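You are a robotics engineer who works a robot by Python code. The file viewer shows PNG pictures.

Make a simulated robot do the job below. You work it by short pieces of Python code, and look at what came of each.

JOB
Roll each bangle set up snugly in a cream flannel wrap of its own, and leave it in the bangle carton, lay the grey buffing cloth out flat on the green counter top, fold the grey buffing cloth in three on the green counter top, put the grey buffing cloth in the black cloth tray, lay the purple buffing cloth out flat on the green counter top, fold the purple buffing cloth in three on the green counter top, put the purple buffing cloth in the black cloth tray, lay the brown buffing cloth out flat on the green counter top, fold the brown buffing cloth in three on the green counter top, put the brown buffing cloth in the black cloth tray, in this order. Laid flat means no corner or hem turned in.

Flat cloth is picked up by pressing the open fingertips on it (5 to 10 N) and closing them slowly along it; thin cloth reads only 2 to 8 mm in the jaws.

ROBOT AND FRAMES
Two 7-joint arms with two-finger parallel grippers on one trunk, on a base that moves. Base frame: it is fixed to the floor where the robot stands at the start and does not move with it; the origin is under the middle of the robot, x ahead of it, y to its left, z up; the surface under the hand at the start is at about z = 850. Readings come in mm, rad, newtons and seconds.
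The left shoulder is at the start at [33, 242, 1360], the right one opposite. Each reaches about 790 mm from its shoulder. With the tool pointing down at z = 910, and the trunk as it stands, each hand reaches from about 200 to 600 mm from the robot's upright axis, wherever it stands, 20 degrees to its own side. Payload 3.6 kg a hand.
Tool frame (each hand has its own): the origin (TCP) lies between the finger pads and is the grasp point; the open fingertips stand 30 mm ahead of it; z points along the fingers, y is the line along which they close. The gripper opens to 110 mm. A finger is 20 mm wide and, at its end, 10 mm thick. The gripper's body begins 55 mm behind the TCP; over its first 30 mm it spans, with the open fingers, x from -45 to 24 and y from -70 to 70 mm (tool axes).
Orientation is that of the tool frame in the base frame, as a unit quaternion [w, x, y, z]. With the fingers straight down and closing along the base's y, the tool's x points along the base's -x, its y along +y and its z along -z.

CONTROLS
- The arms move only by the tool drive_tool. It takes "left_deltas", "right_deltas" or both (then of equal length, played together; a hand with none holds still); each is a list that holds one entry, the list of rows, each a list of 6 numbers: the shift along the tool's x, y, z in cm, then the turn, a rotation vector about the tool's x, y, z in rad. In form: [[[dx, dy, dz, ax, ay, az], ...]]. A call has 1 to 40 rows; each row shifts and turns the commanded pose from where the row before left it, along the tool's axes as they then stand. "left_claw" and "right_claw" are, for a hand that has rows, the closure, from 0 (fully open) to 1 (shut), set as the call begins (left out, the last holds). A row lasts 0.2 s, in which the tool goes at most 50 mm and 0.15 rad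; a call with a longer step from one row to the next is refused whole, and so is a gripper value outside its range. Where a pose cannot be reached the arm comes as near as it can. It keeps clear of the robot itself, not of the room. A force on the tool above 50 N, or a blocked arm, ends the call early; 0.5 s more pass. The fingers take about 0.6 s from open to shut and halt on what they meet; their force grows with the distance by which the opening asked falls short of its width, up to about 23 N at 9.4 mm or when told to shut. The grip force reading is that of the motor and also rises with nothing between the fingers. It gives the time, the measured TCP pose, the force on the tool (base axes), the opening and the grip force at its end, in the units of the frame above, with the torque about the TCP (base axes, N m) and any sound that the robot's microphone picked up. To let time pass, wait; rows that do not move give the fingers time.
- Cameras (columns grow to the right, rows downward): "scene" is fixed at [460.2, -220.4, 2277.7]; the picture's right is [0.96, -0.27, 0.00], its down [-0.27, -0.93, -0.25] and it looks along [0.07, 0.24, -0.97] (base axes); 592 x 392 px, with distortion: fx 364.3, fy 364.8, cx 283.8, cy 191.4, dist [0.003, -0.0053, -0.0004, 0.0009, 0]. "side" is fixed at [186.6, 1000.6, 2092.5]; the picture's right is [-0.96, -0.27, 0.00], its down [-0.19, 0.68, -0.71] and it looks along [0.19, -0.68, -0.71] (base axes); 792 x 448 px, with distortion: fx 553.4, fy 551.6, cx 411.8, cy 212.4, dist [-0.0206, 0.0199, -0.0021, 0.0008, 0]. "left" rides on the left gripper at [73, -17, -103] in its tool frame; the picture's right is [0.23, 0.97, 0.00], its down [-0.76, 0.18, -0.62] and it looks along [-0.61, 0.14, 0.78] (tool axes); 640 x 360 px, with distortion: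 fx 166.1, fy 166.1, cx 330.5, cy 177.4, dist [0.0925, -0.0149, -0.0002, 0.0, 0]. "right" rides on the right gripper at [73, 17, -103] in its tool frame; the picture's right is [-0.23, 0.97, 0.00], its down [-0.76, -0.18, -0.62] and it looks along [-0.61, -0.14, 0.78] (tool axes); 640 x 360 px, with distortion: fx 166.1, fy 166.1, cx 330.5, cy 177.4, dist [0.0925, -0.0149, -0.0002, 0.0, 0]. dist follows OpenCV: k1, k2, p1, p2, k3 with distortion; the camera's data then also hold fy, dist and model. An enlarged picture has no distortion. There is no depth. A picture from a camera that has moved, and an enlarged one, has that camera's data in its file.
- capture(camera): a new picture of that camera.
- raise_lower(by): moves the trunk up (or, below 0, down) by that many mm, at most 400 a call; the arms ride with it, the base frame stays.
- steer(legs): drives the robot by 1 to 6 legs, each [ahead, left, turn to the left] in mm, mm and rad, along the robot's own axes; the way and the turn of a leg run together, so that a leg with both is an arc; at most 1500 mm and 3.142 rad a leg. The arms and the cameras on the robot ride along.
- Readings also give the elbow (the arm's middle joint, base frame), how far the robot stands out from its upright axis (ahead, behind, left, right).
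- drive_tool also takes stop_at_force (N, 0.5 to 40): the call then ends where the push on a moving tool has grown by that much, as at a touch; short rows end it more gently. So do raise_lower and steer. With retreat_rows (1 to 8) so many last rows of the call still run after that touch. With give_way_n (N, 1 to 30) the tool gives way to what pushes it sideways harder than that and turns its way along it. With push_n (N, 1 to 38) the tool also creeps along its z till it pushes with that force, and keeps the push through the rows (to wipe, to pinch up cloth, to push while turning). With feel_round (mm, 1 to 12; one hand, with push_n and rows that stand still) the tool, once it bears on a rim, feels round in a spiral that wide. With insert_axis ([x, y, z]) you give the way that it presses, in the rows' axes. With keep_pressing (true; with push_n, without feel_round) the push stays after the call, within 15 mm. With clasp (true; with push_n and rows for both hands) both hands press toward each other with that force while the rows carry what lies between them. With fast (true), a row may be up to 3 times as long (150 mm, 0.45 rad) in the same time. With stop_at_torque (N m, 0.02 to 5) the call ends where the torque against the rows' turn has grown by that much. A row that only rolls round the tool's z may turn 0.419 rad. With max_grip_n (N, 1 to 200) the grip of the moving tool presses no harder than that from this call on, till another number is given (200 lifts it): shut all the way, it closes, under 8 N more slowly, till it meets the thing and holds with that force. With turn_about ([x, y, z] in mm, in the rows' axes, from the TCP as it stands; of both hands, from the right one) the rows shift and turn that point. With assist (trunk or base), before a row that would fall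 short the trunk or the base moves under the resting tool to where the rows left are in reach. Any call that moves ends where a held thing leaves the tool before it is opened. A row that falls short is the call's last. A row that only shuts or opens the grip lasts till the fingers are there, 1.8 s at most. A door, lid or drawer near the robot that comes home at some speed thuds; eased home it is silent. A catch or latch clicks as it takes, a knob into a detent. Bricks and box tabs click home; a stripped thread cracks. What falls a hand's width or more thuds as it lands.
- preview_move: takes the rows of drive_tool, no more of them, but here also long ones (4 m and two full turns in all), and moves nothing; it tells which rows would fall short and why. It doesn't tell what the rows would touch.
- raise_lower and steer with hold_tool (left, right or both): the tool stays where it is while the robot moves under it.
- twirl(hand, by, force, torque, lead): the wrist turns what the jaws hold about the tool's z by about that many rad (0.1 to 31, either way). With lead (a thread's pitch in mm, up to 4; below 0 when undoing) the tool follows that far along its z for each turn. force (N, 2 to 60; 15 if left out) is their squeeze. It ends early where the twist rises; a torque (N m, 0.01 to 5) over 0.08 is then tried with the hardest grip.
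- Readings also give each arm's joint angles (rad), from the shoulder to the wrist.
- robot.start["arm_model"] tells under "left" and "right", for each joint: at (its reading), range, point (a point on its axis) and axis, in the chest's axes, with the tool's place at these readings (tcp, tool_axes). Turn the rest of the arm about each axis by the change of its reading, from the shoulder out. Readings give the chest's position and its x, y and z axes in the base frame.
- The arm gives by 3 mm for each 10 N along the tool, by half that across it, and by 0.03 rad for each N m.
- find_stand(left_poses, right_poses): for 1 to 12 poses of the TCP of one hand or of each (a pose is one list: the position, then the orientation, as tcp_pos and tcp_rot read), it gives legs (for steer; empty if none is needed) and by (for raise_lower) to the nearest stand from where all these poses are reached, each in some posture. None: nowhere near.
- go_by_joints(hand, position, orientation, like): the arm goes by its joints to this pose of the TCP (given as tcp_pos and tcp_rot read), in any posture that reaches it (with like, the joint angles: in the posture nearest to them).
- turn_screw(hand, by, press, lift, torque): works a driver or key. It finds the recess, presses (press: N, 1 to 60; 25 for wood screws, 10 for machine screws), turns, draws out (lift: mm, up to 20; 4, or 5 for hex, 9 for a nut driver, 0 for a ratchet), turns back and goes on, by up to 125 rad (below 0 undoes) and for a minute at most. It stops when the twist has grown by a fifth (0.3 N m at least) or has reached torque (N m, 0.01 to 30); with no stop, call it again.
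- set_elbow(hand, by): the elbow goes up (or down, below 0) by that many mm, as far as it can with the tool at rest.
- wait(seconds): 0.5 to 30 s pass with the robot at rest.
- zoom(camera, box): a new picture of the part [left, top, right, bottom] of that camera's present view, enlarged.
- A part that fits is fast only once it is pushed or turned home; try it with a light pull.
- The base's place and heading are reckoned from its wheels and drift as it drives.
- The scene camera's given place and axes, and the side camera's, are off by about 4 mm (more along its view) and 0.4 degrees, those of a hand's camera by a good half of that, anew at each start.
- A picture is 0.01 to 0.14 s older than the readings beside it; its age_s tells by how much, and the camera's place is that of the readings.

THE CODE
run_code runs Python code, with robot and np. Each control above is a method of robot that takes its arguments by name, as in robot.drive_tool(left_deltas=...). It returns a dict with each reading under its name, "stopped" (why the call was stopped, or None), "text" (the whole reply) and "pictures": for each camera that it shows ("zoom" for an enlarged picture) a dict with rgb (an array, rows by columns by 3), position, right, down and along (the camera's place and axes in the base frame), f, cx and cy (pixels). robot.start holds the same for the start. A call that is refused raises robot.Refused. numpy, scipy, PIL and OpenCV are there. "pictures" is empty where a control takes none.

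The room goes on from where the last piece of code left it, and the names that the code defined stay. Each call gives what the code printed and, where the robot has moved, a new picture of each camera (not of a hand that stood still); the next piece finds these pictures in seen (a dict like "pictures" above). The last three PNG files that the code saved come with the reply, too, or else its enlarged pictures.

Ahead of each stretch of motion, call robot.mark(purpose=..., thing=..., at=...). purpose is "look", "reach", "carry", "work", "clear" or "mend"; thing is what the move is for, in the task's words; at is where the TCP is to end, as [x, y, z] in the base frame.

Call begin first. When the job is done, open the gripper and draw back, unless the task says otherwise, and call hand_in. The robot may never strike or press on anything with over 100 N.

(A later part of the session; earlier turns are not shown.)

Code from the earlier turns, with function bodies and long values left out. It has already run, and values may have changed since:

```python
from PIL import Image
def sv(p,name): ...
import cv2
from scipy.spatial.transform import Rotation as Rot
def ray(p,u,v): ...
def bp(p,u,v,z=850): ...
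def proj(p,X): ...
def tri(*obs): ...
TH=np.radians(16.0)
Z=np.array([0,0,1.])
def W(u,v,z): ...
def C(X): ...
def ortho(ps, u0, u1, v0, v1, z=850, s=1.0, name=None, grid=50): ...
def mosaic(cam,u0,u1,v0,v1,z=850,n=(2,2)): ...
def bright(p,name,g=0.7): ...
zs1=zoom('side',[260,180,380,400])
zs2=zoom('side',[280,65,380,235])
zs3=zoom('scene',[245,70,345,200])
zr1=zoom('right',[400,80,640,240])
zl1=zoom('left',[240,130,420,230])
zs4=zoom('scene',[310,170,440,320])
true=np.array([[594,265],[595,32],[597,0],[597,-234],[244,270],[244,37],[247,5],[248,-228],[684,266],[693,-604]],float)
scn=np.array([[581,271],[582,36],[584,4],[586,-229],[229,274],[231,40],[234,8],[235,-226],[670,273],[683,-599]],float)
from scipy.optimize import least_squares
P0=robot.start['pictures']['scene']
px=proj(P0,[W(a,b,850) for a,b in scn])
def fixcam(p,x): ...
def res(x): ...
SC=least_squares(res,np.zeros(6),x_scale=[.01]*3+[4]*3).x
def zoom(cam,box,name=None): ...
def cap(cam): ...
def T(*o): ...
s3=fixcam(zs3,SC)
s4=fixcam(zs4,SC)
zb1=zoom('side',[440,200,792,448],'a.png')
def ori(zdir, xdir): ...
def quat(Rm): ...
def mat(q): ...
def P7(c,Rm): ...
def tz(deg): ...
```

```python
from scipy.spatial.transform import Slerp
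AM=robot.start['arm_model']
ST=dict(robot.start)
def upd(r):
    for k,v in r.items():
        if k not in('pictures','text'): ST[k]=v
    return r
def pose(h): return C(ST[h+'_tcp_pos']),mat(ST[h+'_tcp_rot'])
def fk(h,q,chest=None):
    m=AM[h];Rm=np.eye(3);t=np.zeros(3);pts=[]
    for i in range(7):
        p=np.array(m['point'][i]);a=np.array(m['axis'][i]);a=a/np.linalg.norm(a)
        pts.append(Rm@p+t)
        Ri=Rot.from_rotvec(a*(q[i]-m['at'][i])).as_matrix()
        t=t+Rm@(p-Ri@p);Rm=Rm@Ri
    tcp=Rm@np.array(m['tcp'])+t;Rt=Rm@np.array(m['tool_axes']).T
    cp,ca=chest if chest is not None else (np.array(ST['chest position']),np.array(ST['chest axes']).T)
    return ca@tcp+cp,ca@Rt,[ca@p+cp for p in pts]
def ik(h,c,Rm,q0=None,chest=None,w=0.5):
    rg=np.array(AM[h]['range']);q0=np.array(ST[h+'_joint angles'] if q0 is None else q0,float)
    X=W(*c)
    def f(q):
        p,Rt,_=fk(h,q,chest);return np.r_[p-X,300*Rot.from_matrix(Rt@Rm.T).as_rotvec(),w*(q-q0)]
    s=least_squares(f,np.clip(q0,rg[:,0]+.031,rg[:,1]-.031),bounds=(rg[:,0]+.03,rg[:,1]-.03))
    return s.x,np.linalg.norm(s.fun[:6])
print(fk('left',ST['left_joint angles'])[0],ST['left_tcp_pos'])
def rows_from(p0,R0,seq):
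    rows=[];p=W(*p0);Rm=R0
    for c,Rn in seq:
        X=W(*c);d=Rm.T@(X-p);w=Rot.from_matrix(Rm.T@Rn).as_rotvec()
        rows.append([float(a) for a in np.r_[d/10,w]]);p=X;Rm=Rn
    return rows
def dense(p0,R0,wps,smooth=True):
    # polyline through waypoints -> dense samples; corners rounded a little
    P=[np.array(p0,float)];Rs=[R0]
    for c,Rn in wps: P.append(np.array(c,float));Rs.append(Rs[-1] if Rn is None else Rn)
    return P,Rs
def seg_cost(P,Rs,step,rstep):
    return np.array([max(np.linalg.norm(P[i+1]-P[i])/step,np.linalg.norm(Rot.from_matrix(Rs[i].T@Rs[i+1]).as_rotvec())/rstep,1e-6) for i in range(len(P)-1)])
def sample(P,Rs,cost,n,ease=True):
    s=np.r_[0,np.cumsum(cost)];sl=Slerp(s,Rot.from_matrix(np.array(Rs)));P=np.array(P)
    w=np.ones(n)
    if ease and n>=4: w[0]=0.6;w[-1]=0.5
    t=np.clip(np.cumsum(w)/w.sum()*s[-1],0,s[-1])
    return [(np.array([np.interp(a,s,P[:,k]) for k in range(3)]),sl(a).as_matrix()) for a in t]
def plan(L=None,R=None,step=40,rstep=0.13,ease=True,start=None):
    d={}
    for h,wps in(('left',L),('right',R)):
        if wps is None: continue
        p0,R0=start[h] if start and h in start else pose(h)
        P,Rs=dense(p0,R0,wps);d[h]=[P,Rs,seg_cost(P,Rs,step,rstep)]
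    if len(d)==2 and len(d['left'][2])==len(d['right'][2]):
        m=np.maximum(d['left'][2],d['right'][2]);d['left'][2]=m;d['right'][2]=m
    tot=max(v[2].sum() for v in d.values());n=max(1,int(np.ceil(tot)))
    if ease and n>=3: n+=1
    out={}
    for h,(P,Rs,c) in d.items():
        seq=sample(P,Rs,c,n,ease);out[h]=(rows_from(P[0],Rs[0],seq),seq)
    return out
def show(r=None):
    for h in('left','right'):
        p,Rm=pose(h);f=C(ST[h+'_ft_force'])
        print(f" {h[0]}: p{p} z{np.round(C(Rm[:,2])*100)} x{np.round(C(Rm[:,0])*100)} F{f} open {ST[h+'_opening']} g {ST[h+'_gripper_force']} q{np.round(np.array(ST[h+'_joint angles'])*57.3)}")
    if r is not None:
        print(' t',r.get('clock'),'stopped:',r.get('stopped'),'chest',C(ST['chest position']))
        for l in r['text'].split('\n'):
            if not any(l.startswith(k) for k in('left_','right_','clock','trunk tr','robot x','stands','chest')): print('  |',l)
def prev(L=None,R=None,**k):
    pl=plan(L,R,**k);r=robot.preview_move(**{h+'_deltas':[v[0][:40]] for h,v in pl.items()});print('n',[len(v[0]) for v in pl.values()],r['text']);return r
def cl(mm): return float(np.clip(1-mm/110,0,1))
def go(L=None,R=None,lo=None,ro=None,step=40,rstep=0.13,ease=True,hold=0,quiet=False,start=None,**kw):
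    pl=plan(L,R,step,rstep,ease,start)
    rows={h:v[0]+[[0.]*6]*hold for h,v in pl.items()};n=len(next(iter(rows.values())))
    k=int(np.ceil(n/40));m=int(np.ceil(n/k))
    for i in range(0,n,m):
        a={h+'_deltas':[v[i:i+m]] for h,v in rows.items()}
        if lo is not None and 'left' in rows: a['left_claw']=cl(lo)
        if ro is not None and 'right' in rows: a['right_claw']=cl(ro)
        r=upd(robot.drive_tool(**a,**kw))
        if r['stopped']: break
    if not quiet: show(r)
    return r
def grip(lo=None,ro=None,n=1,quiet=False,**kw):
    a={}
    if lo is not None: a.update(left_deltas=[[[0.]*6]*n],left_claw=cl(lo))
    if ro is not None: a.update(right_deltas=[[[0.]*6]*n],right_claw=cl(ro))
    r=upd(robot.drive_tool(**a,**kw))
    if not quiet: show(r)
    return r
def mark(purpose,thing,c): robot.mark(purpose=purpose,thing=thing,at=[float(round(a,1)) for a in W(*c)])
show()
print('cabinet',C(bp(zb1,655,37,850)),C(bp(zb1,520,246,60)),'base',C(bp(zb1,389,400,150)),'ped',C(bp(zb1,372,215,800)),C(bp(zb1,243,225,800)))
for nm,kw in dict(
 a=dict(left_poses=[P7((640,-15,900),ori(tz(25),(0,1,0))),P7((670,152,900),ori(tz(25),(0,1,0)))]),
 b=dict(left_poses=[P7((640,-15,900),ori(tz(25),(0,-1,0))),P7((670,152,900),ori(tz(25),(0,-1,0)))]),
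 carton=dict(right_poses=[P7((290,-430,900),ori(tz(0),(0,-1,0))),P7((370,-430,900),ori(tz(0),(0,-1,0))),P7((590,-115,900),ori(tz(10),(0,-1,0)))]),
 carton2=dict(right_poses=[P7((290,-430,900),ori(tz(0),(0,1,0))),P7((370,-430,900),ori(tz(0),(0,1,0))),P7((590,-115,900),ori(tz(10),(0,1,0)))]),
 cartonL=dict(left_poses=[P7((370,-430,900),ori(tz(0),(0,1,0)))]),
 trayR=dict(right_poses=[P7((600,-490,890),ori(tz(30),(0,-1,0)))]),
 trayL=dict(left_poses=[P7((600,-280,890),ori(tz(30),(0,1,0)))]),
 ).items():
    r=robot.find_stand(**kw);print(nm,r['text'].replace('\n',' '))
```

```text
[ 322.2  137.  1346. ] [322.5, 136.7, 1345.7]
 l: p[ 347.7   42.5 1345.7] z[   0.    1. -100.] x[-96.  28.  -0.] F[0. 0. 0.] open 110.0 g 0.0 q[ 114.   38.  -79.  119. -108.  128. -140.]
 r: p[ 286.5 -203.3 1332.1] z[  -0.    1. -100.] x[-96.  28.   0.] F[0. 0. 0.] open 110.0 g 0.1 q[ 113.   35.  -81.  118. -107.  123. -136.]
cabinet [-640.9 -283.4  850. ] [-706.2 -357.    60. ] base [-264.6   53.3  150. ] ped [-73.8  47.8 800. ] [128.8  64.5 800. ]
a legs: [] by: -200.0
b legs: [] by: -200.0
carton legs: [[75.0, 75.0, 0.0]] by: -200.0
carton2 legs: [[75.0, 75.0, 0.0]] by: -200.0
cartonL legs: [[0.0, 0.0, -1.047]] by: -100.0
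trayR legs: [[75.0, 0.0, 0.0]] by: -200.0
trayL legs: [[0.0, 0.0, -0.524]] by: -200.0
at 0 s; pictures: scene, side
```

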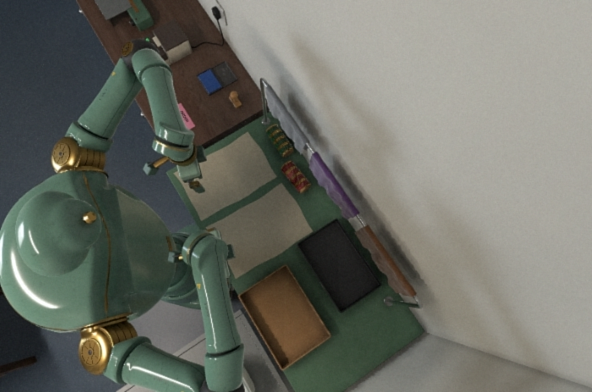

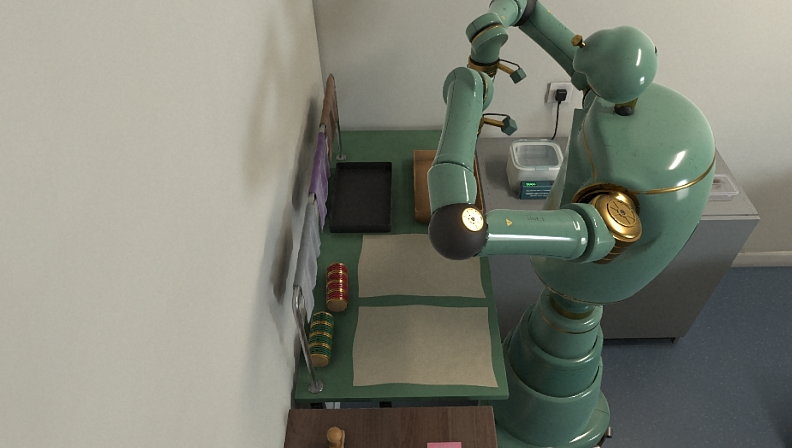

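```python
def onv(p,a,b,v):
    o,d=ray(p,a,b);o=C(o);d=C(d);return o+d*(v-o[1])/d[1]
def onu(p,a,b,u):
    o,d=ray(p,a,b);o=C(o);d=C(d);return o+d*(u-o[0])/d[0]
for uv in[(246,105),(258,135),(290,165),(340,185)]:
    print(uv,[onv(zb1,*uv,v) for v in(-40,0,60)])
zc1=zoom('scene',[0,120,260,392],'a.png')
zc2=zoom('side',[480,60,740,330],'b.png')
def chest_at(u,v,hd,dz):
    a=TH+np.radians(hd);Rz=Rot.from_rotvec([0,0,a]).as_matrix()
    return W(u,v,0)+Rz@np.array([14,0,1360+dz]),Rz@np.array(robot.start['chest axes']).T
tests=[('left','green',(660,152,895),ori(tz(25),(0,-1,0))),('left','green2',(660,152,895),ori(tz(25),(0,1,0))),
('right','red',(640,-15,895),ori(tz(22),(0,1,0))),('right','red2',(640,-15,895),ori(tz(22),(0,-1,0))),
('right','roll1',(590,151,895),ori(tz(20),(0,1,0))),('right','cart',(290,-430,895),ori(tz(0),(0,1,0))),
('left','p1',(265,245,880),ori(tz(0),(0,-1,0))),('left','p1o',(265,245,880),ori(tz(0),(0,1,0))),
('right','p1',(265,55,880),ori(tz(0),(0,1,0))),('right','p1o',(265,55,880),ori(tz(0),(0,-1,0))),
('left','p2',(265,-20,880),ori(tz(0),(0,-1,0))),('left','p2o',(265,-20,880),ori(tz(0),(0,1,0))),
('right','p2',(265,-210,880),ori(tz(0),(0,1,0))),('right','p2o',(265,-210,880),ori(tz(0),(0,-1,0))),
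('left','roll',(400,151,915),ori(tz(55),(0,0,-1))),('left','roll',(620,151,905),ori(tz(55),(0,0,-1))),
('right','roll',(400,-115,915),ori(tz(55),(0,0,-1))),('right','roll',(620,-115,905),ori(tz(55),(0,0,-1))),]
for st in[(0,0,-16,-200),(15,65,0,-200)]:
    ch=chest_at(*st);print(st)
    for h,n,c,Rm in tests:
        q,e=ik(h,c,Rm,chest=ch);print('  ',h,n,round(e,1),np.round(q*57.3),C(fk(h,q,ch)[2][3]))
```

```text
(246, 105) [array([132.2, -40. , 961. ]), array([ 145.8,   -0. , 1008.6]), array([ 166.2,   60. , 1080.1])]
(258, 135) [array([102.6, -40. , 889. ]), array([117.5,   0. , 939.6]), array([ 139.7,   60. , 1015.6])]
(290, 165) [array([ 38.8, -40. , 811.5]), array([ 56.3,   0. , 865.4]), array([ 82.6,  60. , 946.3])]
(340, 185) [array([-53.6, -40. , 756.2]), array([-32.2,   0. , 812.4]), array([ -0.1,  60. , 896.8])]
(0, 0, -16, -200)
   left green 0.0 [  71.   45.  -73.   81. -150.   87.  -62.] [ 372.5  353.6 1080.4]
   left green2 84.2 [ 110.   36. -145.   95. -143.   43. -170.] [ 392.3  317.6 1215.3]
   right red 48.9 [  82.  -21.  -90.   29. -132.   72.  -71.] [ 269.1 -182.5 1108.8]
   right red2 133.1 [ 108.  -21. -145.   69. -115.   28. -170.] [ 270.6 -196.6 1215. ]
   right roll1 114.2 [  79.  -21.  -90.   52. -142.   77.  -51.] [ 266.7 -181.8 1097.1]
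   right cart 0.0 [  82.   67.  -92.  112. -127.   97.  -90.] [  29.8 -547.2 1133.5]
   left p1 52.1 [ 118.   85. -145.  142. -132.   84.  -40.] [ 233.4  506.1 1157.4]
   left p1o 100.8 [ 105.   49. -145.  142. -141.   72. -170.] [ 370.2  377.6 1185.1]
   right p1 0.0 [  68.  -11.  -89.  100. -156.  123.  -40.] [ 252.9 -232.1 1035. ]
   right p1o 42.2 [ 115.  -21. -121.  110. -101.   52. -170.] [ 257.7 -183.2 1256.6]
   left p2 0.0 [  62.   23.  -82.  130. -162.  131.  -20.] [ 374.7  241.5 1012.2]
   left p2o 0.0 [  90.   20. -108.  130. -131.   92. -170.] [ 411.5  219.7 1140. ]
   right p2 0.0 [  69.   39.  -84.  128. -148.  115.  -57.] [ 149.  -475.  1059.5]
   right p2o 45.0 [ 125.    8. -145.  135. -119.   41. -170.] [ 223.4 -341.1 1307.1]
   left roll 83.6 [ 122.   13. -145.  142. -162.  101.  -56.] [ 381.   199.2 1293.5]
   left roll 36.0 [ 114.   38. -145.  104. -162.   60.  -80.] [ 384.4  329.4 1232.5]
   right roll 25.5 [ 129.  -21. -145.  122. -162.   67.  -40.] [ 232.6 -184.2 1313. ]
   right roll 0.0 [  86.    0. -111.   66. -162.   53. -107.] [ 270.1 -302.6 1118.2]
(15, 65, 0, -200)
   left green 0.0 [  78.   10.  -80.   54. -148.   83.  -67.] [ 352.3  330.  1086.5]
   left green2 87.8 [ 109.    5. -145.   82. -127.   35. -170.] [ 354.   319.3 1227.9]
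   right red 0.0 [  79.   11.  -83.   59. -146.   86.  -65.] [ 352.9 -206.7 1091.6]
   right red2 89.9 [ 111.    5. -145.   86. -124.   36. -170.] [ 351.8 -186.1 1237.3]
   right roll1 0.0 [  82.  -15.  -90.   39. -141.   87.  -57.] [ 337.   -66.6 1106.8]
   right cart 0.0 [  97.  102. -108.  118. -126.   93. -100.] [  13.4 -487.9 1147.6]
   left p1 6.8 [  69.   51.  -89.  142. -148.  111.  -35.] [ 250.   531.4 1075.1]
   left p1o 15.4 [ 120.   25. -145.  142. -123.   53. -170.] [ 316.   421.1 1275.7]
   right p1 0.0 [  63.   14.  -85.  125. -162.  131.  -31.] [ 321. -223. 1012.]
   right p1o 0.0 [ 107.    4. -120.  125. -113.   68. -170.] [ 354.9 -172.7 1224.5]
   left p2 0.0 [  64.   -4.  -86.  108. -162.  130.  -30.] [ 322.9  258.4 1016.2]
   left p2o 3.8 [ 117.  -18. -123.  108.  -90.   53. -170.] [ 318.7  187.9 1264.5]
   right p2 11.6 [  80.   74. -101.  142. -138.   95.  -48.] [ 159.2 -468.3 1129.7]
   right p2o 89.6 [ 113.   33. -145.  142. -136.   66. -170.] [ 309.8 -334.1 1231. ]
   left roll 22.7 [ 127.  -15. -145.  134. -162.   86.  -39.] [ 306.   209.2 1309. ]
   left roll 0.0 [ 107.    7. -141.   90. -162.   58.  -71.] [ 355.9  327.5 1216.2]
   right roll 73.3 [ 128.    7. -145.  139. -162.   84.  -56.] [ 315.8 -199.  1321.4]
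   right roll 18.3 [ 111.   19. -145.   94. -162.   49.  -71.] [ 341.3 -261.1 1232.3]
at 0 s; pictures: a.png, b.png
```

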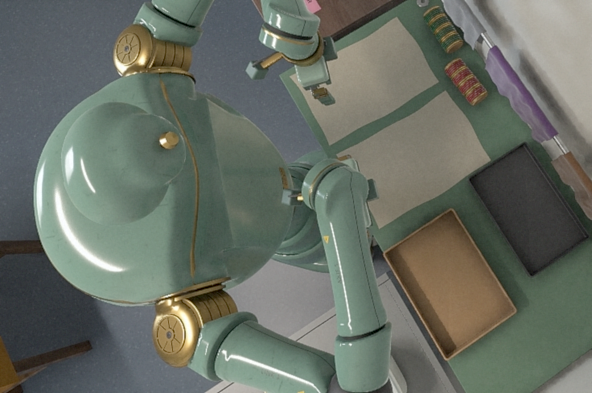

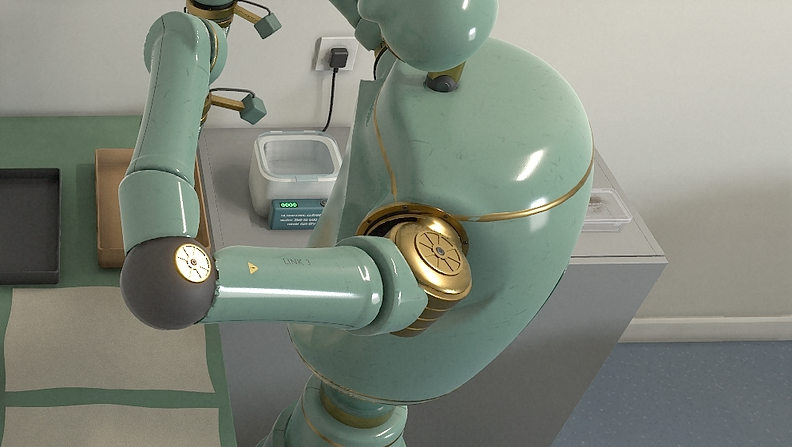

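```python
# fast fk
PRE={}
for h in AM:
    m=AM[h];a=np.array(m['axis']);a/=np.linalg.norm(a,axis=1)[:,None]
    K=np.array([[[0,-x[2],x[1]],[x[2],0,-x[0]],[-x[1],x[0],0]] for x in a])
    PRE[h]=(np.array(m['point']),a,K,K@K,np.array(m['at']),np.array(m['tcp']),np.array(m['tool_axes']).T,np.array(m['range']))
def fk2(h,q,chest):
    P,a,K,K2,at,tcp,TA,rg=PRE[h];cp,ca=chest;Rm=ca.copy();t=cp.copy();pts=np.zeros((7,3));ax=np.zeros((7,3))
    for i in range(7):
        pts[i]=Rm@P[i]+t;ax[i]=Rm@a[i];d=q[i]-at[i]
        Ri=np.eye(3)+np.sin(d)*K[i]+(1-np.cos(d))*K2[i];t=t+Rm@(P[i]-Ri@P[i]);Rm=Rm@Ri
    return Rm@tcp+t,Rm@TA,pts,ax
def chest_now(): return np.array(ST['chest position']),np.array(ST['chest axes']).T
def ik2(h,c,Rm,q0,chest=None,it=60,pull=0.15):
    chest=chest or chest_now();rg=PRE[h][7];q=np.array(q0,float);X=W(*c)
    for k in range(it):
        p,Rt,pts,ax=fk2(h,q,chest)
        e=np.r_[X-p,300*cv2.Rodrigues(Rm@Rt.T)[0].ravel()]
        J=np.vstack([np.cross(ax,p-pts).T,300*ax.T])
        lo=q-rg[:,0];hi=rg[:,1]-q
        g=np.maximum(0,0.5-lo)-np.maximum(0,0.5-hi)
        g=g+J[2]*0+np.r_[np.cross(ax[:3],pts[3]-pts[:3])[:,2],0,0,0,0]/300*(max(0,1030-pts[3][2])-0.3*max(0,pts[3][2]-1200))/60
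        free=np.ones(7)
        for _ in range(2):
            Jf=J*free;Ji=Jf.T@np.linalg.inv(Jf@Jf.T+200*np.eye(6))
            dq=Ji@e+(pull if k<it-10 else 0)*(np.diag(free)-Ji@Jf)@g
            free=free*~(((lo<0.031)&(dq<0))|((hi<0.031)&(dq>0)))
        dq*=min(1,0.3/max(1e-9,np.abs(dq).max()));q=np.clip(q+dq,rg[:,0]+.03,rg[:,1]-.03)
    p,Rt,pts,ax=fk2(h,q,chest);err=np.linalg.norm(np.r_[X-p,300*cv2.Rodrigues(Rm@Rt.T)[0].ravel()])
    return q,err,C(pts[3])
def best(h,c,Rm,br,chest=None):
    out=[]
    for q5,q7 in ([(-140,-90),(-140,90),(150,0)] if br>0 else [(0,-90),(0,90),(60,0)]):
        q,e,el=ik2(h,c,Rm,np.radians([75,25,-80,90,q5,br*90,q7]),chest)
        if q[5]*br<0: e+=500
        rg=PRE[h][7];out.append((e>3,e if e>3 else -np.minimum(q-rg[:,0],rg[:,1]-q).min(),q,e,el))
    o=min(out,key=lambda x:x[:2]);return o[2:]
def rep(tests,ch):
    for h,n,c,Rm in tests:
        s=f'{h[0]} {n:8s}'
        for br in(1,-1):
            q,e,el=best(h,c,Rm,br,ch);s+=(f' | {np.round(q*57.3).astype(int)} ez{el[2]:.0f}' if e<3 else f' | fail {e:.0f}').ljust(52)
        print(s)
tests2=tests+[('left','rollv',(370,151,935),ori(tz(0),(-1,0,0))),('left','rollv',(620,151,935),ori(tz(15),(-1,0,0))),('right','rollv',(370,-115,935),ori(tz(0),(-1,0,0))),('right','rollv',(620,-115,935),ori(tz(15),(-1,0,0))),
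('left','rollup',(400,151,915),ori(tz(60),(0,0,1))),('left','rollup',(620,151,905),ori(tz(60),(0,0,1))),('right','rollup',(400,-115,915),ori(tz(60),(0,0,1))),('right','rollup',(620,-115,905),ori(tz(60),(0,0,1))),
('left','railup',(660,225,1080),ori((1,-.7,0),(0,0,1))),('left','raildn',(660,225,1080),ori((1,-.7,0),(0,0,-1))),('right','railup',(660,-5,1080),ori((1,.7,0),(0,0,1))),('right','raildn',(660,-5,1080),ori((1,.7,0),(0,0,-1)))]
rep(tests2,chest_at(15,60,0,-170))
```

```text
l green    | [  86    9 -106   52 -123   66  -56] ez1148       | [ 58  -2 -33  52  43 -95 146] ez1034             
l green2   | [  80    9  -92   52 -136   73  119] ez1123       | [ 74   9 -78  52  76 -80 -21] ez1098             
r red      | [  87    8 -106   55 -122   69  -54] ez1153       | [  56   -4  -31   55   44 -102  150] ez1026      
r red2     | [  80    9  -93   55 -136   77  120] ez1125       | [ 74   9 -78  55  79 -85 -17] ez1097             
r roll1    | [  80  -19  -94   32 -136   81  -57] ez1126       | [ 69 -21 -58  32  57 -92 166] ez1092             
r cart     | [  79   99  -99  117 -122   82  -94] ez1190       | [  58  -11   80  117  -10 -135   42] ez1018      
l p1       | [  91   48 -120  142 -140   85  -17] ez1171       | [  85   50 -113  142   91  -91 -147] ez1150      
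l p1o      | [  72   52  -99  142 -149  102  150] ez1112       | [  60   53  -86  142   97 -112   34] ez1077      
r p1       | [  79   12 -104  122 -140  100   -8] ez1114       | [  89    9 -112  122  100  -87 -129] ez1160      
r p1o      | [  69   14  -95  122 -152  114  161] ez1065       | [  68   14  -94  122  104 -116   57] ez1060      
l p2       | [  77   -3 -101  107 -139  102  -10] ez1105       | [  63   -2  -90  107  105 -123 -121] ez1038      
l p2o      | [  69   -2  -95  107 -150  114  162] ez1067       | [  64   -2  -90  107  105 -122   59] ez1041      
r p2       | [  64   72  -91  142 -146   96  -47] ez1132       | [  77   72 -105  142   91  -91 -169] ez1150      
r p2o      | [  64   72  -91  142 -146   96  133] ez1132       | [  77   72 -105  142   90  -91   11] ez1150      
l roll     | [  75   27 -113  132  143  125 -113] ez1094       | [  58   31  -96  132   42 -126  139] ez1029      
l roll     | [  53   20  -66   87  162   79 -137] ez1006       | [ 59  22 -75  87  30 -79  95] ez1030             
r roll     | [  77   46 -117  139  145  109 -107] ez1116       | [  45   50  -83  139   28 -107  120] ez1028      
r roll     | [  37   23  -41   93  162   74 -157] ez960        | [ 58  34 -73  93  31 -71  90] ez1042             
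l rollv    | [  86   31  -95  118 -131  103 -124] ez1154       | [  62   28  -69  118  119 -136  133] ez1052      
l rollv    | [  90   12 -102   60 -120   81 -152] ez1174       | [  71   10  -62   60   83 -107   76] ez1088      
r rollv    | [  86   47  -96  124 -131  101 -133] ez1160       | [  70   46  -77  124  115 -118  115] ez1104      
r rollv    | [  92   24 -105   68 -117   78 -156] ez1183       | [  69   22  -61   68   87 -106   71] ez1087      
l rollup   | [  59   31 -100  132  126  127   52] ez1030       | [  78   24 -120  132   49 -129  -16] ez1106      
l rollup   | [ 55  21 -72  88 158  77  52] ez1013              | [ 59  22 -78  88  23 -77 -80] ez1030             
r rollup   | [ 46  50 -87 139 132 107  55] ez1029              | [  76   45 -120  139   29 -113  -32] ez1110      
r rollup   | [ 47  32 -61  94 162  69  46] ez1001              | [ 57  35 -76  94  23 -68 -85] ez1039             
l railup   | [  48   36  -42   89 -123   17  -12] ez1022       | [ 77  46 -88  89 -54 -14 -38] ez1130             
l raildn   | [  95   44 -114   89  108   28  -28] ez1189       | [ 67  45 -73  89 -28  -7 104] ez1095             
r railup   | [ 79  34 -91  88 141  25 107] ez1127              | [ 72  33 -80  88 -18 -21 -77] ez1100             
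r raildn   | [  97   30 -118   88  128   37  -46] ez1201       | [ 72  33 -80  88 -18 -21 103] ez1100
at 0 s; pictures: none, as the robot has not moved
```

```python
print('socket',T((fixcam(robot.start['pictures']['scene'],SC),218,13),(robot.start['pictures']['left'],539,201)))
d=W(10,80,0)[:2];a=-TH/2
leg=[float(d[0]*np.cos(a)-d[1]*np.sin(a)),float(d[0]*np.sin(a)+d[1]*np.cos(a)),float(TH)]
print(leg)
mark('reach','bangle sets',(370,215,1185))
r=upd(robot.steer(legs=[leg]));show(r);print(ST['robot x, y, heading'])
if not r['stopped']:
    r=upd(robot.raise_lower(by=-160));show(r);print(ST['chest axes'],ST['stands out'])
```

```text
socket (array([ 723. ,  677.6, 1051. ]), [1.7, 1.7])
[-1.2311673893895296, 80.61317650892629, 0.2792526803190927]
 l: p[ 332.9  216.2 1345.6] z[   0.    0. -100.] x[-100.    1.   -0.] F[-0.1  0.3  0. ] open 110.0 g 0.0 q[ 114.   38.  -79.  119. -108.  128. -140.]
 r: p[ 340.2  -37.1 1332.6] z[  -0.    1. -100.] x[-100.    1.    0.] F[0.  0.4 0.2] open 110.0 g 0.1 q[ 113.   35.  -81.  118. -107.  123. -136.]
 t 1.7 stopped: None chest [  23.6   81.2 1360. ]
[-9.4, 77.8, 0.273]
 l: p[ 331.7  214.3 1186.4] z[   0.    0. -100.] x[-100.    1.   -0.] F[ 0.1 -0.   0.1] open 110.0 g 0.0 q[ 125.   40.  -81.  126.  -99.  122. -132.]
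 r: p[ 339.8  -38.9 1173.2] z[  -0.    1. -100.] x[-100.    1.    0.] F[-0.  -0.1 -0.1] open 110.0 g 0.1 q[ 124.   36.  -83.  124.  -99.  117. -129.]
 t 4.3 stopped: None chest [  58.5   79.2 1200.8]
[[0.954, 0.2675, -0.1351], [-0.27, 0.9629, 0.0], [0.13, 0.0365, 0.9908]] [390.0, 320.0, 490.0, 460.0]
at 4 s; pictures: scene, right, left, side
```

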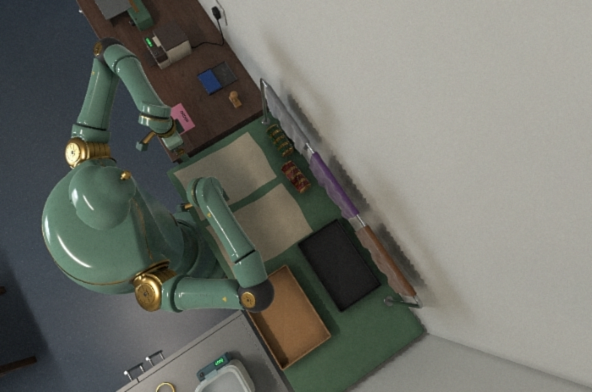

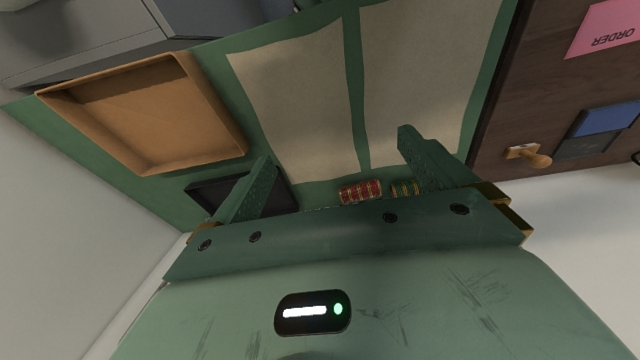

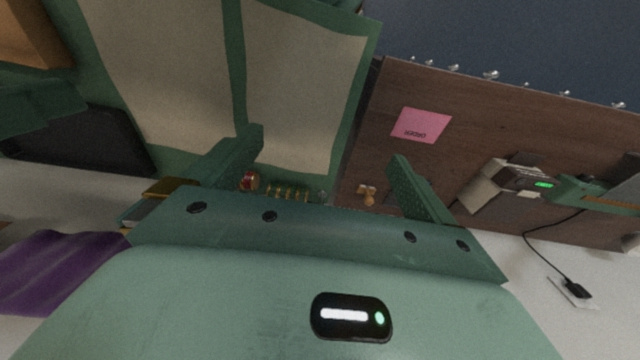

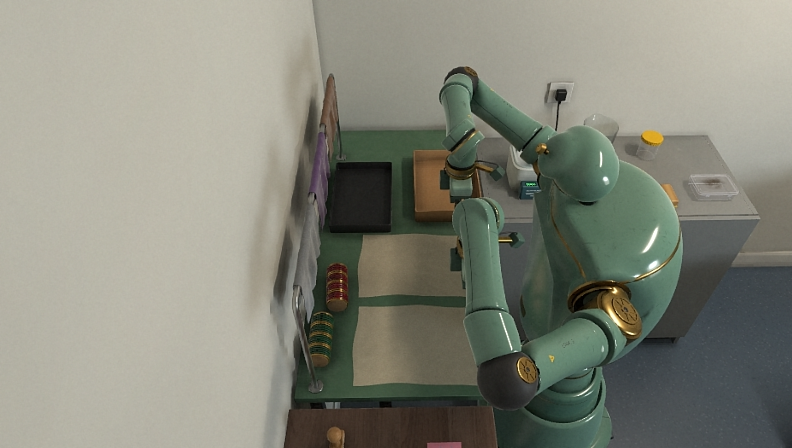

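```python
RG=ori(tz(20),(0,1,0));RR=ori(tz(15),(0,-1,0))
tg={'left':((540,165,1010),RG),'right':((540,-40,1010),RR)}
QT={}
for h,(c,Rm) in tg.items():
    q,e,el=best(h,c,Rm,-1);QT[h]=q;print(h,np.round(q*57.3),e,el)
    q0=np.array(ST[h+'_joint angles'])
    for t in np.linspace(0,1,9):
        p,Rt,pts,_=fk2(h,q0+(q-q0)*t,chest_now());print('   ',C(p),np.round(C(Rt[:,2])*100),C(pts[5]))
rep([t for t in tests2 if t[1] in('p1o','p2o','roll1','cart','rollup')],chest_now())
```

```text
left [  85.   26.  -75.  101.  100. -116.   20.] 0.0 [ 367.2  429.1 1138.8]
    [ 331.3  214.8 1187.1] [   0.    0. -100.] [ 330.5  214.  1377.1]
    [ 307.   135.4 1193.4] [-25. -38. -89.] [ 353.9  207.6 1362.9]
    [ 297.2   62.2 1243.4] [-42. -73. -54.] [ 376.4  201.2 1345.9]
    [ 339.    14.9 1310. ] [-31. -95.  -8.] [ 397.7  195.  1326.1]
    [ 433.     3.1 1340.6] [  8. -98.  20.] [ 417.5  188.8 1303.5]
    [ 536.5   23.2 1299.5] [ 53. -84.  11.] [ 435.4  182.8 1278.3]
    [ 595.5   64.4 1199. ] [ 76. -59. -27.] [ 451.2  176.8 1250.6]
    [ 588.4  114.8 1087.9] [ 65. -29. -70.] [ 464.5  170.9 1220.6]
    [ 540.  165. 1010.] [ 34.  -0. -94.] [ 475.   165.1 1188.6]
right [ 99.  31. -93. 100. 107. -99.  10.] 3.606310639398066e-13 [ 359.1 -297.6 1203.7]
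    [ 339.4  -38.6 1173.8] [  -0.    1. -100.] [ 339.7  -40.8 1363.8]
    [ 311.6   29.4 1180.5] [-27.  36. -89.] [ 363.1  -38.9 1350.1]
    [ 304.6   95.  1224.7] [-43.  70. -58.] [ 385.7  -37.6 1334. ]
    [ 347.9  140.6 1281.5] [-31.  93. -18.] [ 407.1  -36.7 1315.6]
    [ 438.7  153.  1306.6] [  6. 100.   6.] [ 427.3  -36.3 1294.9]
    [ 538.1  129.7 1270.2] [49. 87. -1.] [ 445.9  -36.5 1272.2]
    [ 597.1   79.8 1181.3] [ 71.  62. -35.] [ 462.8  -37.1 1247.6]
    [ 592.3   18.7 1080.8] [ 60.  30. -74.] [ 477.8  -38.3 1221.3]
    [ 540.  -40. 1010.] [ 26.  -0. -97.] [ 490.7  -40.  1193.5]
r roll1    | [  87   -9  -99   54 -137   83  -45] ez1137       | [  57  -21  -36   54   36 -108  165] ez1030      
r cart     | [  82  103 -100  118 -121   78  -96] ez1206       | [  62   -8   84  118   -8 -135   37] ez1019      
l p1o      | fail 11                                           | fail 11                                          
r p1o      | [ 107    2 -125  128 -124   68 -161] ez1230       | [  66   16  -92  128  102 -124   63] ez1036      
l p2o      | [  72   -6  -96  106 -154  115  165] ez1062       | [  65   -6  -91  106  103 -126   64] ez1030      
r p2o      | fail 15                                           | fail 15                                          
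l rollup   | [  64   25 -105  132  116  139   47] ez1028       | [  77   21 -117  132   55 -142   -9] ez1079      
l rollup   | [ 59  21 -76  92 153  83  54] ez1017              | [ 63  22 -80  92  22 -83 -75] ez1030             
r rollup   | [ 41  54 -83 142 127 104  54] ez1029              | [  76   50 -120  142   22 -114  -34] ez1103      
r rollup   | [ 53  38 -67 100 161  70  53] ez1023              | [ 59  40 -74 100  20 -70 -84] ez1042
at 4 s; pictures: none, as the robot has not moved
```

```python
tg={'left':((540,235,1030),RG),'right':((540,-70,1020),RR)}
def gbj(h,c,Rm,q=None,br=-1):
    if q is None: q,e,el=best(h,c,Rm,br)
    r=upd(robot.go_by_joints(hand=h,position=[float(a) for a in W(*c)],orientation=quat(Rm),like=[float(a) for a in q]));show(r);return r
mark('reach','green bangle set',tg['left'][0])
try:
    r=gbj('left',*tg['left'])
    if not r['stopped']:
        mark('reach','red bangle set',tg['right'][0])
        r=gbj('right',*tg['right'])
except robot.Refused as e: print('refused',e)
```

```text
l: p[ 539.9  235.2 1029.7] z[ 34.  -0. -94.] x[ -0. 100.  -0.] F[0.2 0.2 0.4] open 110.0 g 0.2 q[  87.   38.  -75.  107.  103. -114.   13.]
 r: p[ 340.7  -39.  1171.9] z[  -0.    1. -100.] x[-100.    1.    0.] F[ 0.1  0.1 -0.1] open 110.0 g 0.2 q[ 124.   36.  -83.  124.  -99.  117. -129.]
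 t 9.8 stopped: None chest [  59.5   79.2 1200. ]
 l: p[ 540.1  235.3 1030. ] z[ 34.  -0. -94.] x[ -0. 100.  -0.] F[-0.1  0.   0.6] open 110.0 g 0.0 q[  87.   38.  -75.  107.  103. -114.   13.]
 r: p[ 540.4  -70.  1019.4] z[ 26.   0. -97.] x[  -0. -100.   -0.] F[-0.1 -0.1 -0.1] open 110.0 g 0.1 q[ 100.   36.  -91.  102.  109. -100.    8.]
 t 14.4 stopped: None chest [  59.6   79.  1199.6]
at 14 s; pictures: scene, right, left, side
```

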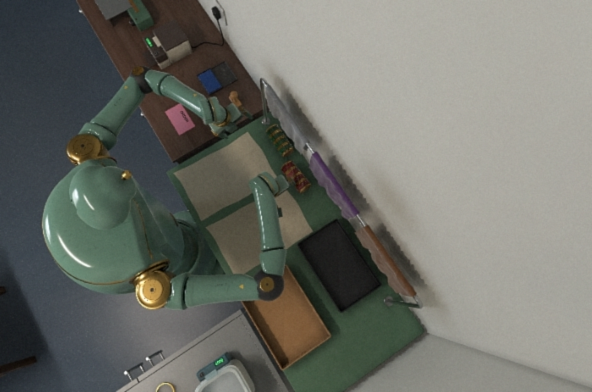

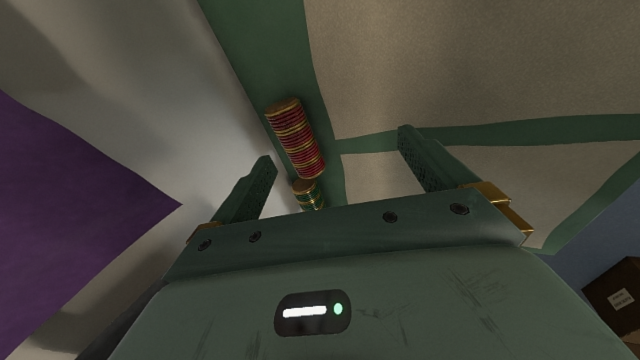

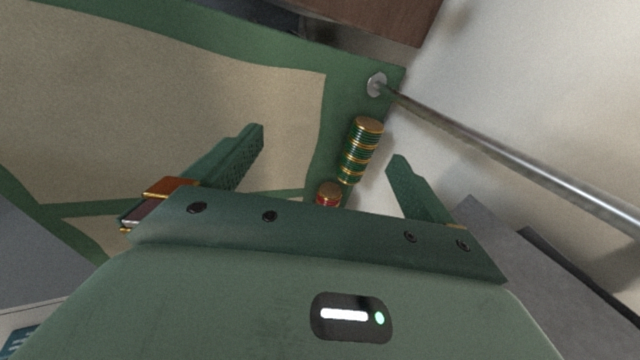

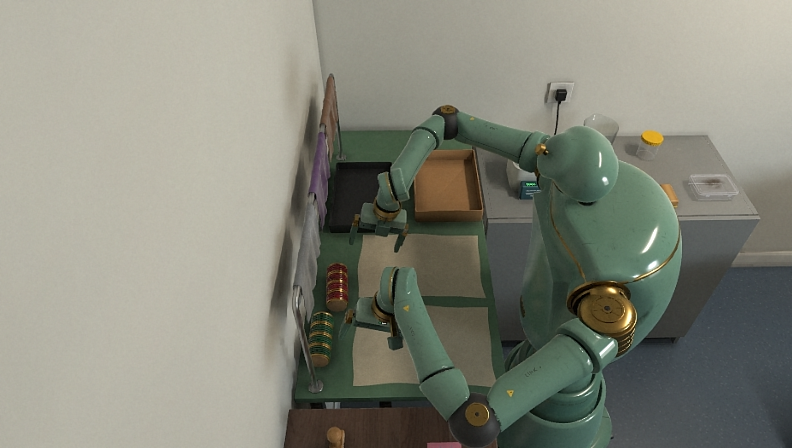

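```python
pl_=cap('left');pr_=cap('right')
zL=zoom('left',[280,60,460,220],'a.png');zR=zoom('right',[220,80,400,220],'b.png')
o1=ortho([pl_,zL],500,780,-50,330,s=1.6);o2=ortho([pr_,zR],500,780,-280,100,s=1.6)
Image.fromarray(np.hstack([o1,o2])).save('c.png')
```

```text
at 14 s; pictures: a.png, b.png, c.png
```

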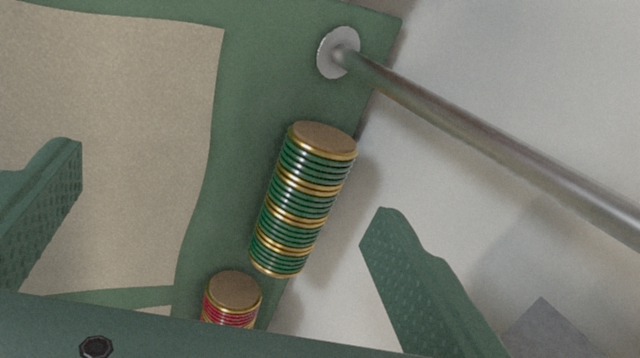

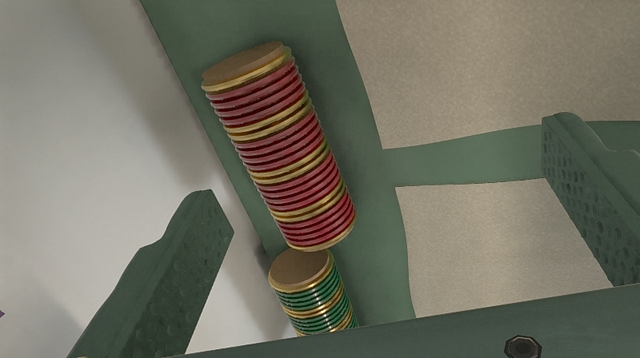

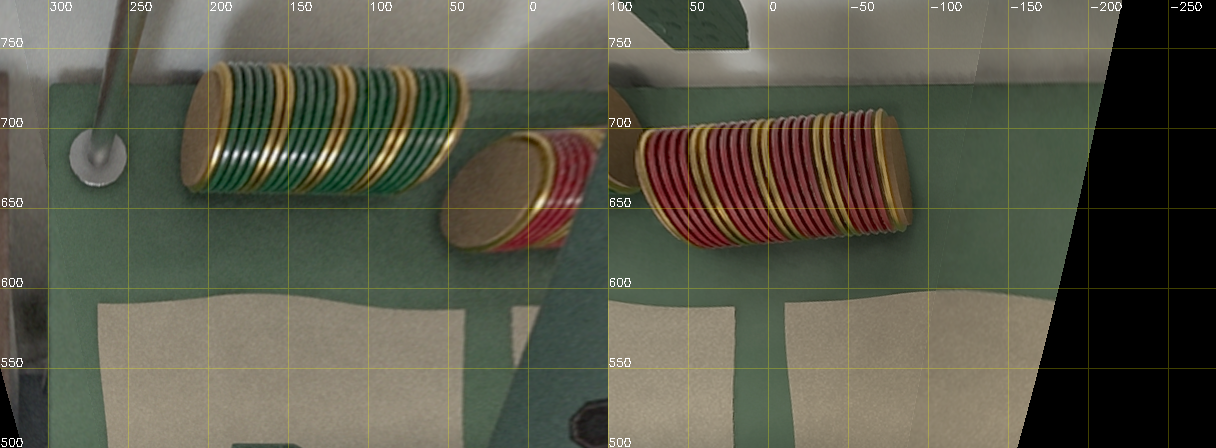

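```python
print(C(zL['position']),C(zR['position']))
print('wrap1 far R',T((zL,172,286),(zR,395,187)),'wrap2 far L',T((zL,170,305),(zR,383,149)))
print('red endL',T((zL,234,291),(zs1,430,253)),'green endR',T((zR,299,269),(zr1,217,135)))
print('green endL',T((zL,322,138),(zs1,394,365)),'red endR',T((zR,244,63),(zl1,225,128)))
zs5=zoom('side',[300,255,370,375],'a.png');zs6=zoom('scene',[255,115,320,200],'b.png')
o1=ortho([zs5],600,740,-130,260,z=878,s=3,grid=10);o2=ortho([zs6],600,740,-130,260,z=878,s=3,grid=10)
Image.fromarray(np.vstack([o1,o2])).save('c.png')
```

```text
[ 489.2  308.6 1120.7] [ 497.1 -142.8 1113.5]
wrap1 far R (array([590.7,  27.4, 840. ]), [0.9, 0.9]) wrap2 far L (array([593.5,  -4.1, 837.9]), [1.3, 1.3])
red endL (array([651.7,  34.7, 860.9]), [0.5, 0.5]) green endR (array([700. , 103.3, 854.8]), [3.8, 3.8])
green endL (array([678. , 212.1, 875.8]), [1.7, 1.7]) red endR (array([662. , -85.1, 871.6]), [4.1, 4.1])
at 14 s; pictures: a.png, b.png, c.png
```

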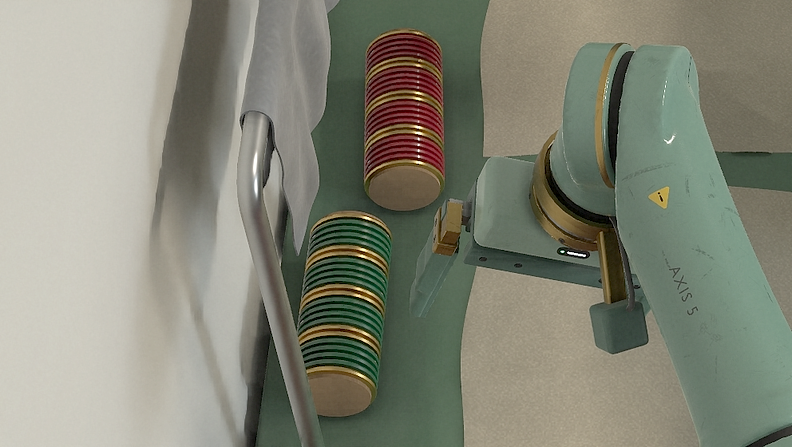

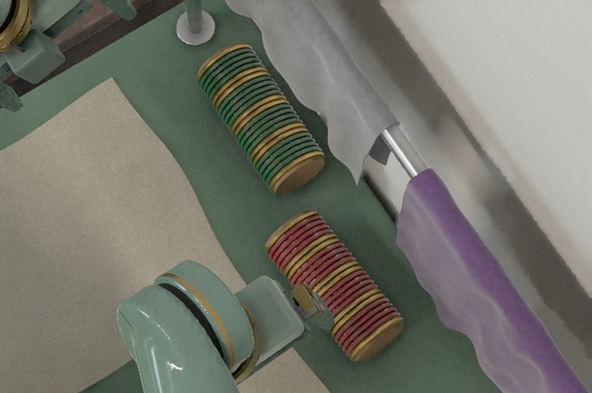

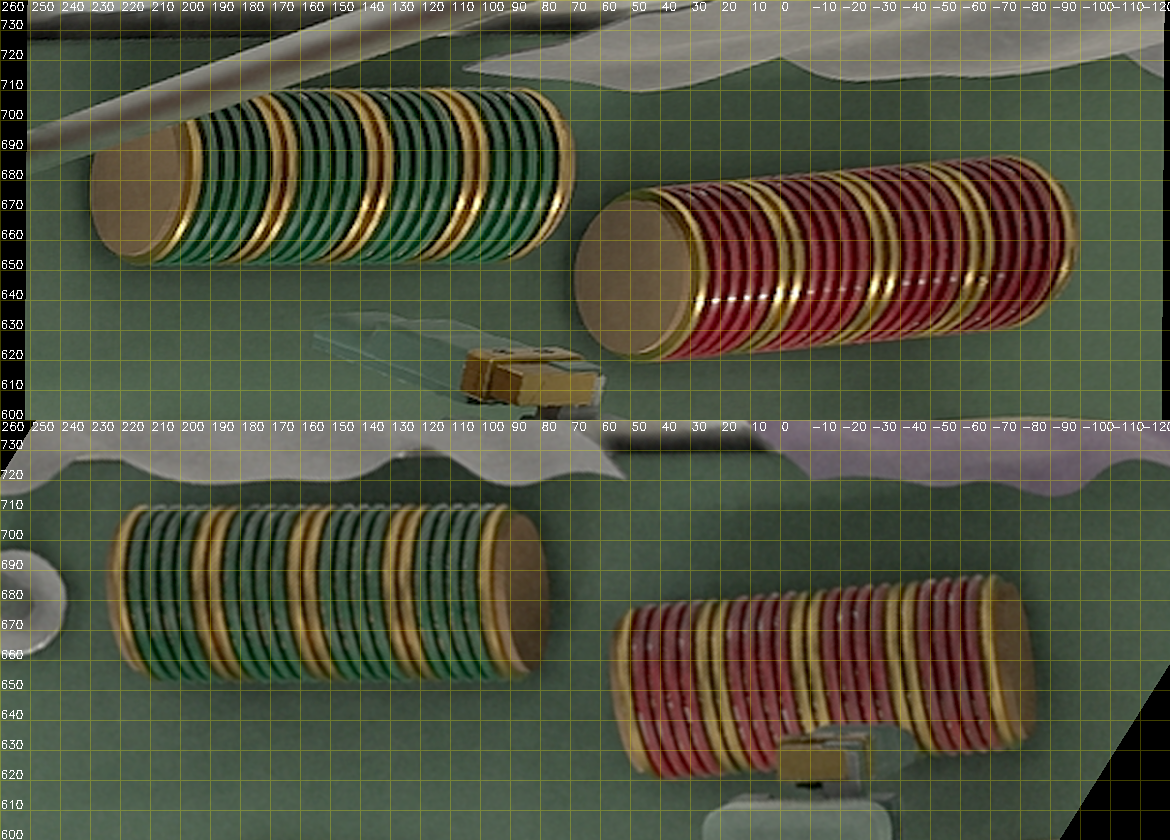

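```python
def Rz(deg): return Rot.from_rotvec([0,0,np.radians(deg)]).as_matrix()
cg=np.array([679,152,875.]);cr=np.array([652.5,-14,873.])
RG=ori(tz(20),(0,1,0));RR=Rz(4.9)@ori(tz(15),(0,-1,0))
zg=C(RG[:,2]);zr=C(RR[:,2])
L=[(cg-zg*110,RG),(cg-zg*65,RG)];R=[(cr-zr*110,RR),(cr-zr*65,RR)]
prev(L=L+[(cg-zg*20,RG)],R=R+[(cr-zr*20,RR)])
mark('reach','bangle sets',cg-zg*20)
r=go(L=L,R=R,lo=74,ro=74,step=30)
zL=zoom('left',[240,60,440,220],'a.png');zR=zoom('right',[230,60,430,220],'b.png');zs=zoom('side',[280,220,440,380],'c.png')
```

```text
n [7, 7] every row is in reach
 l: p[656.4 152.3 936.2] z[ 34.   0. -94.] x[  0. 100.   0.] F[0.  0.1 0.7] open 74.0 g 0.1 q[ 81.  11. -74.  62.  83. -95. -12.]
 r: p[635.4 -15.6 935.7] z[ 25.   2. -97.] x[   8. -100.   -0.] F[-0.1 -0.2  0.2] open 74.0 g 0.1 q[ 88.  16. -88.  66.  98. -90. -16.]
 t 16.9 stopped: None chest [  59.7   79.1 1199.6]
  | left joints allow a turn about the tool's z of: [2.793, -3.142]
  | right joints allow a turn about the tool's z of: [3.316, -2.618]
at 17 s; pictures: scene, right, left, side, a.png, b.png, c.png
```

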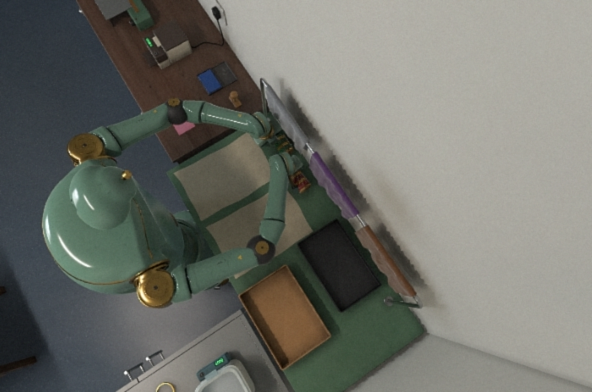

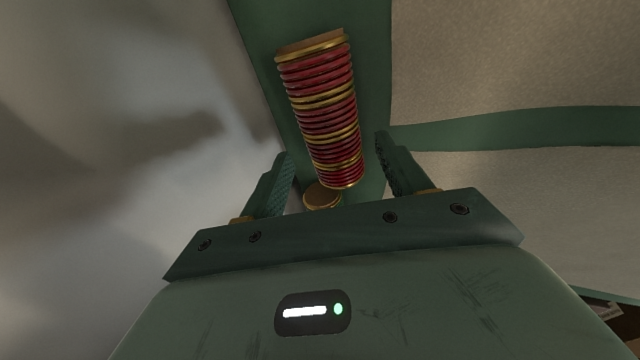

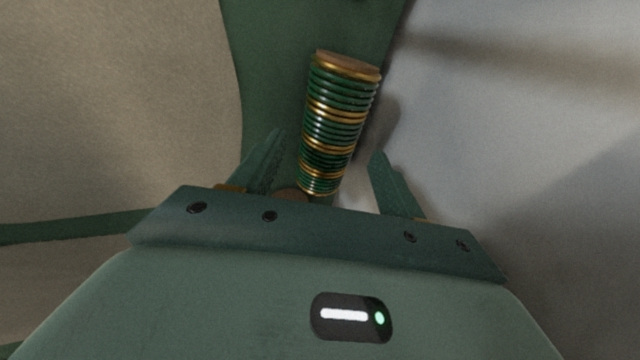

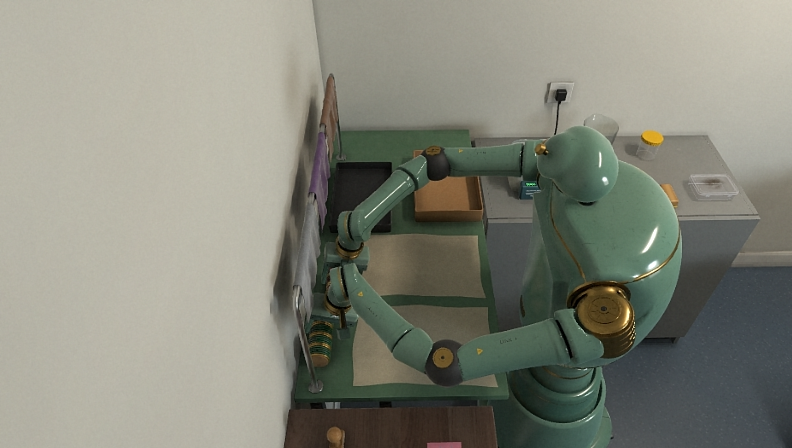

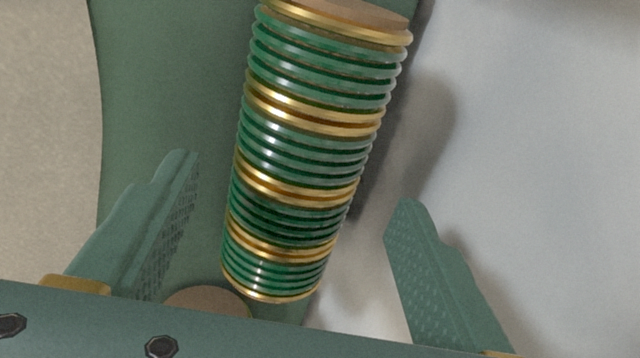

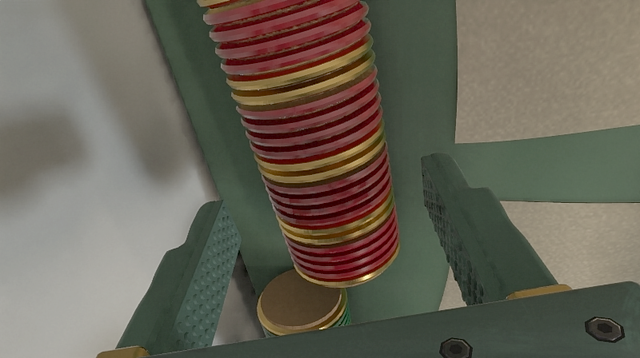

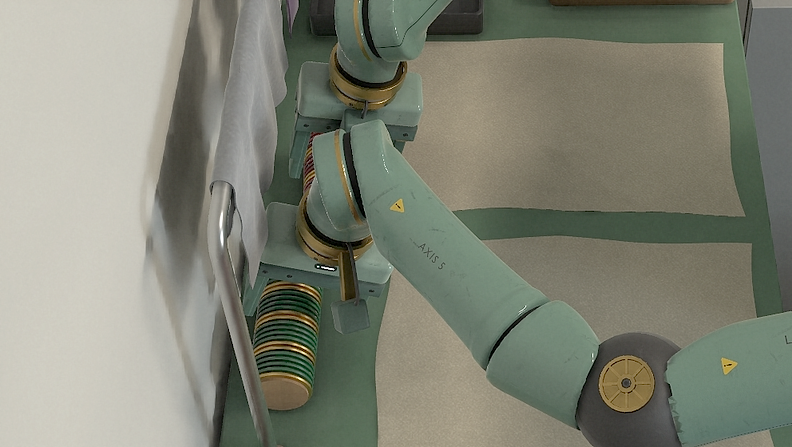

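```python
def draw(p,polys,name=None,g=0.75):
    im=np.ascontiguousarray(np.clip(255*(p['rgb']/255.)**g,0,255).astype(np.uint8))
    for pts,col in polys:
        q=proj(p,[W(*c) for c in pts]);cv2.polylines(im,[np.round(q*8).astype(np.int32)],False,col,1,cv2.LINE_AA,3)
    if name: Image.fromarray(im).save(name)
    return im
def cyl(c,yaw,R=28.5,Ln=129,n=5):
    ax=np.array([-np.sin(np.radians(yaw)),np.cos(np.radians(yaw)),0]);e=np.array([ax[1],-ax[0],0])
    return [([c+ax*s+R*(np.cos(a)*e+np.sin(a)*Z) for a in np.linspace(0,2*np.pi,40)],(0,255,255)) for s in np.linspace(-Ln/2,Ln/2,n)]
def fing(h):
    p,Rm=pose(h);o=ST[h+'_opening']/2;A=np.array([C(Rm[:,i]) for i in range(3)]).T
    return [([p+A@np.array([x,s*o,z]) for x,z in[(10,-20),(10,30),(-10,30),(-10,-20)]],(255,0,255)) for s in(-1,1)]
draw(zL,cyl(cg,0)+fing('left'),'a.png');draw(zR,cyl(cr,4.9)+fing('right'),'b.png');
```

```text
at 17 s; pictures: a.png, b.png
```

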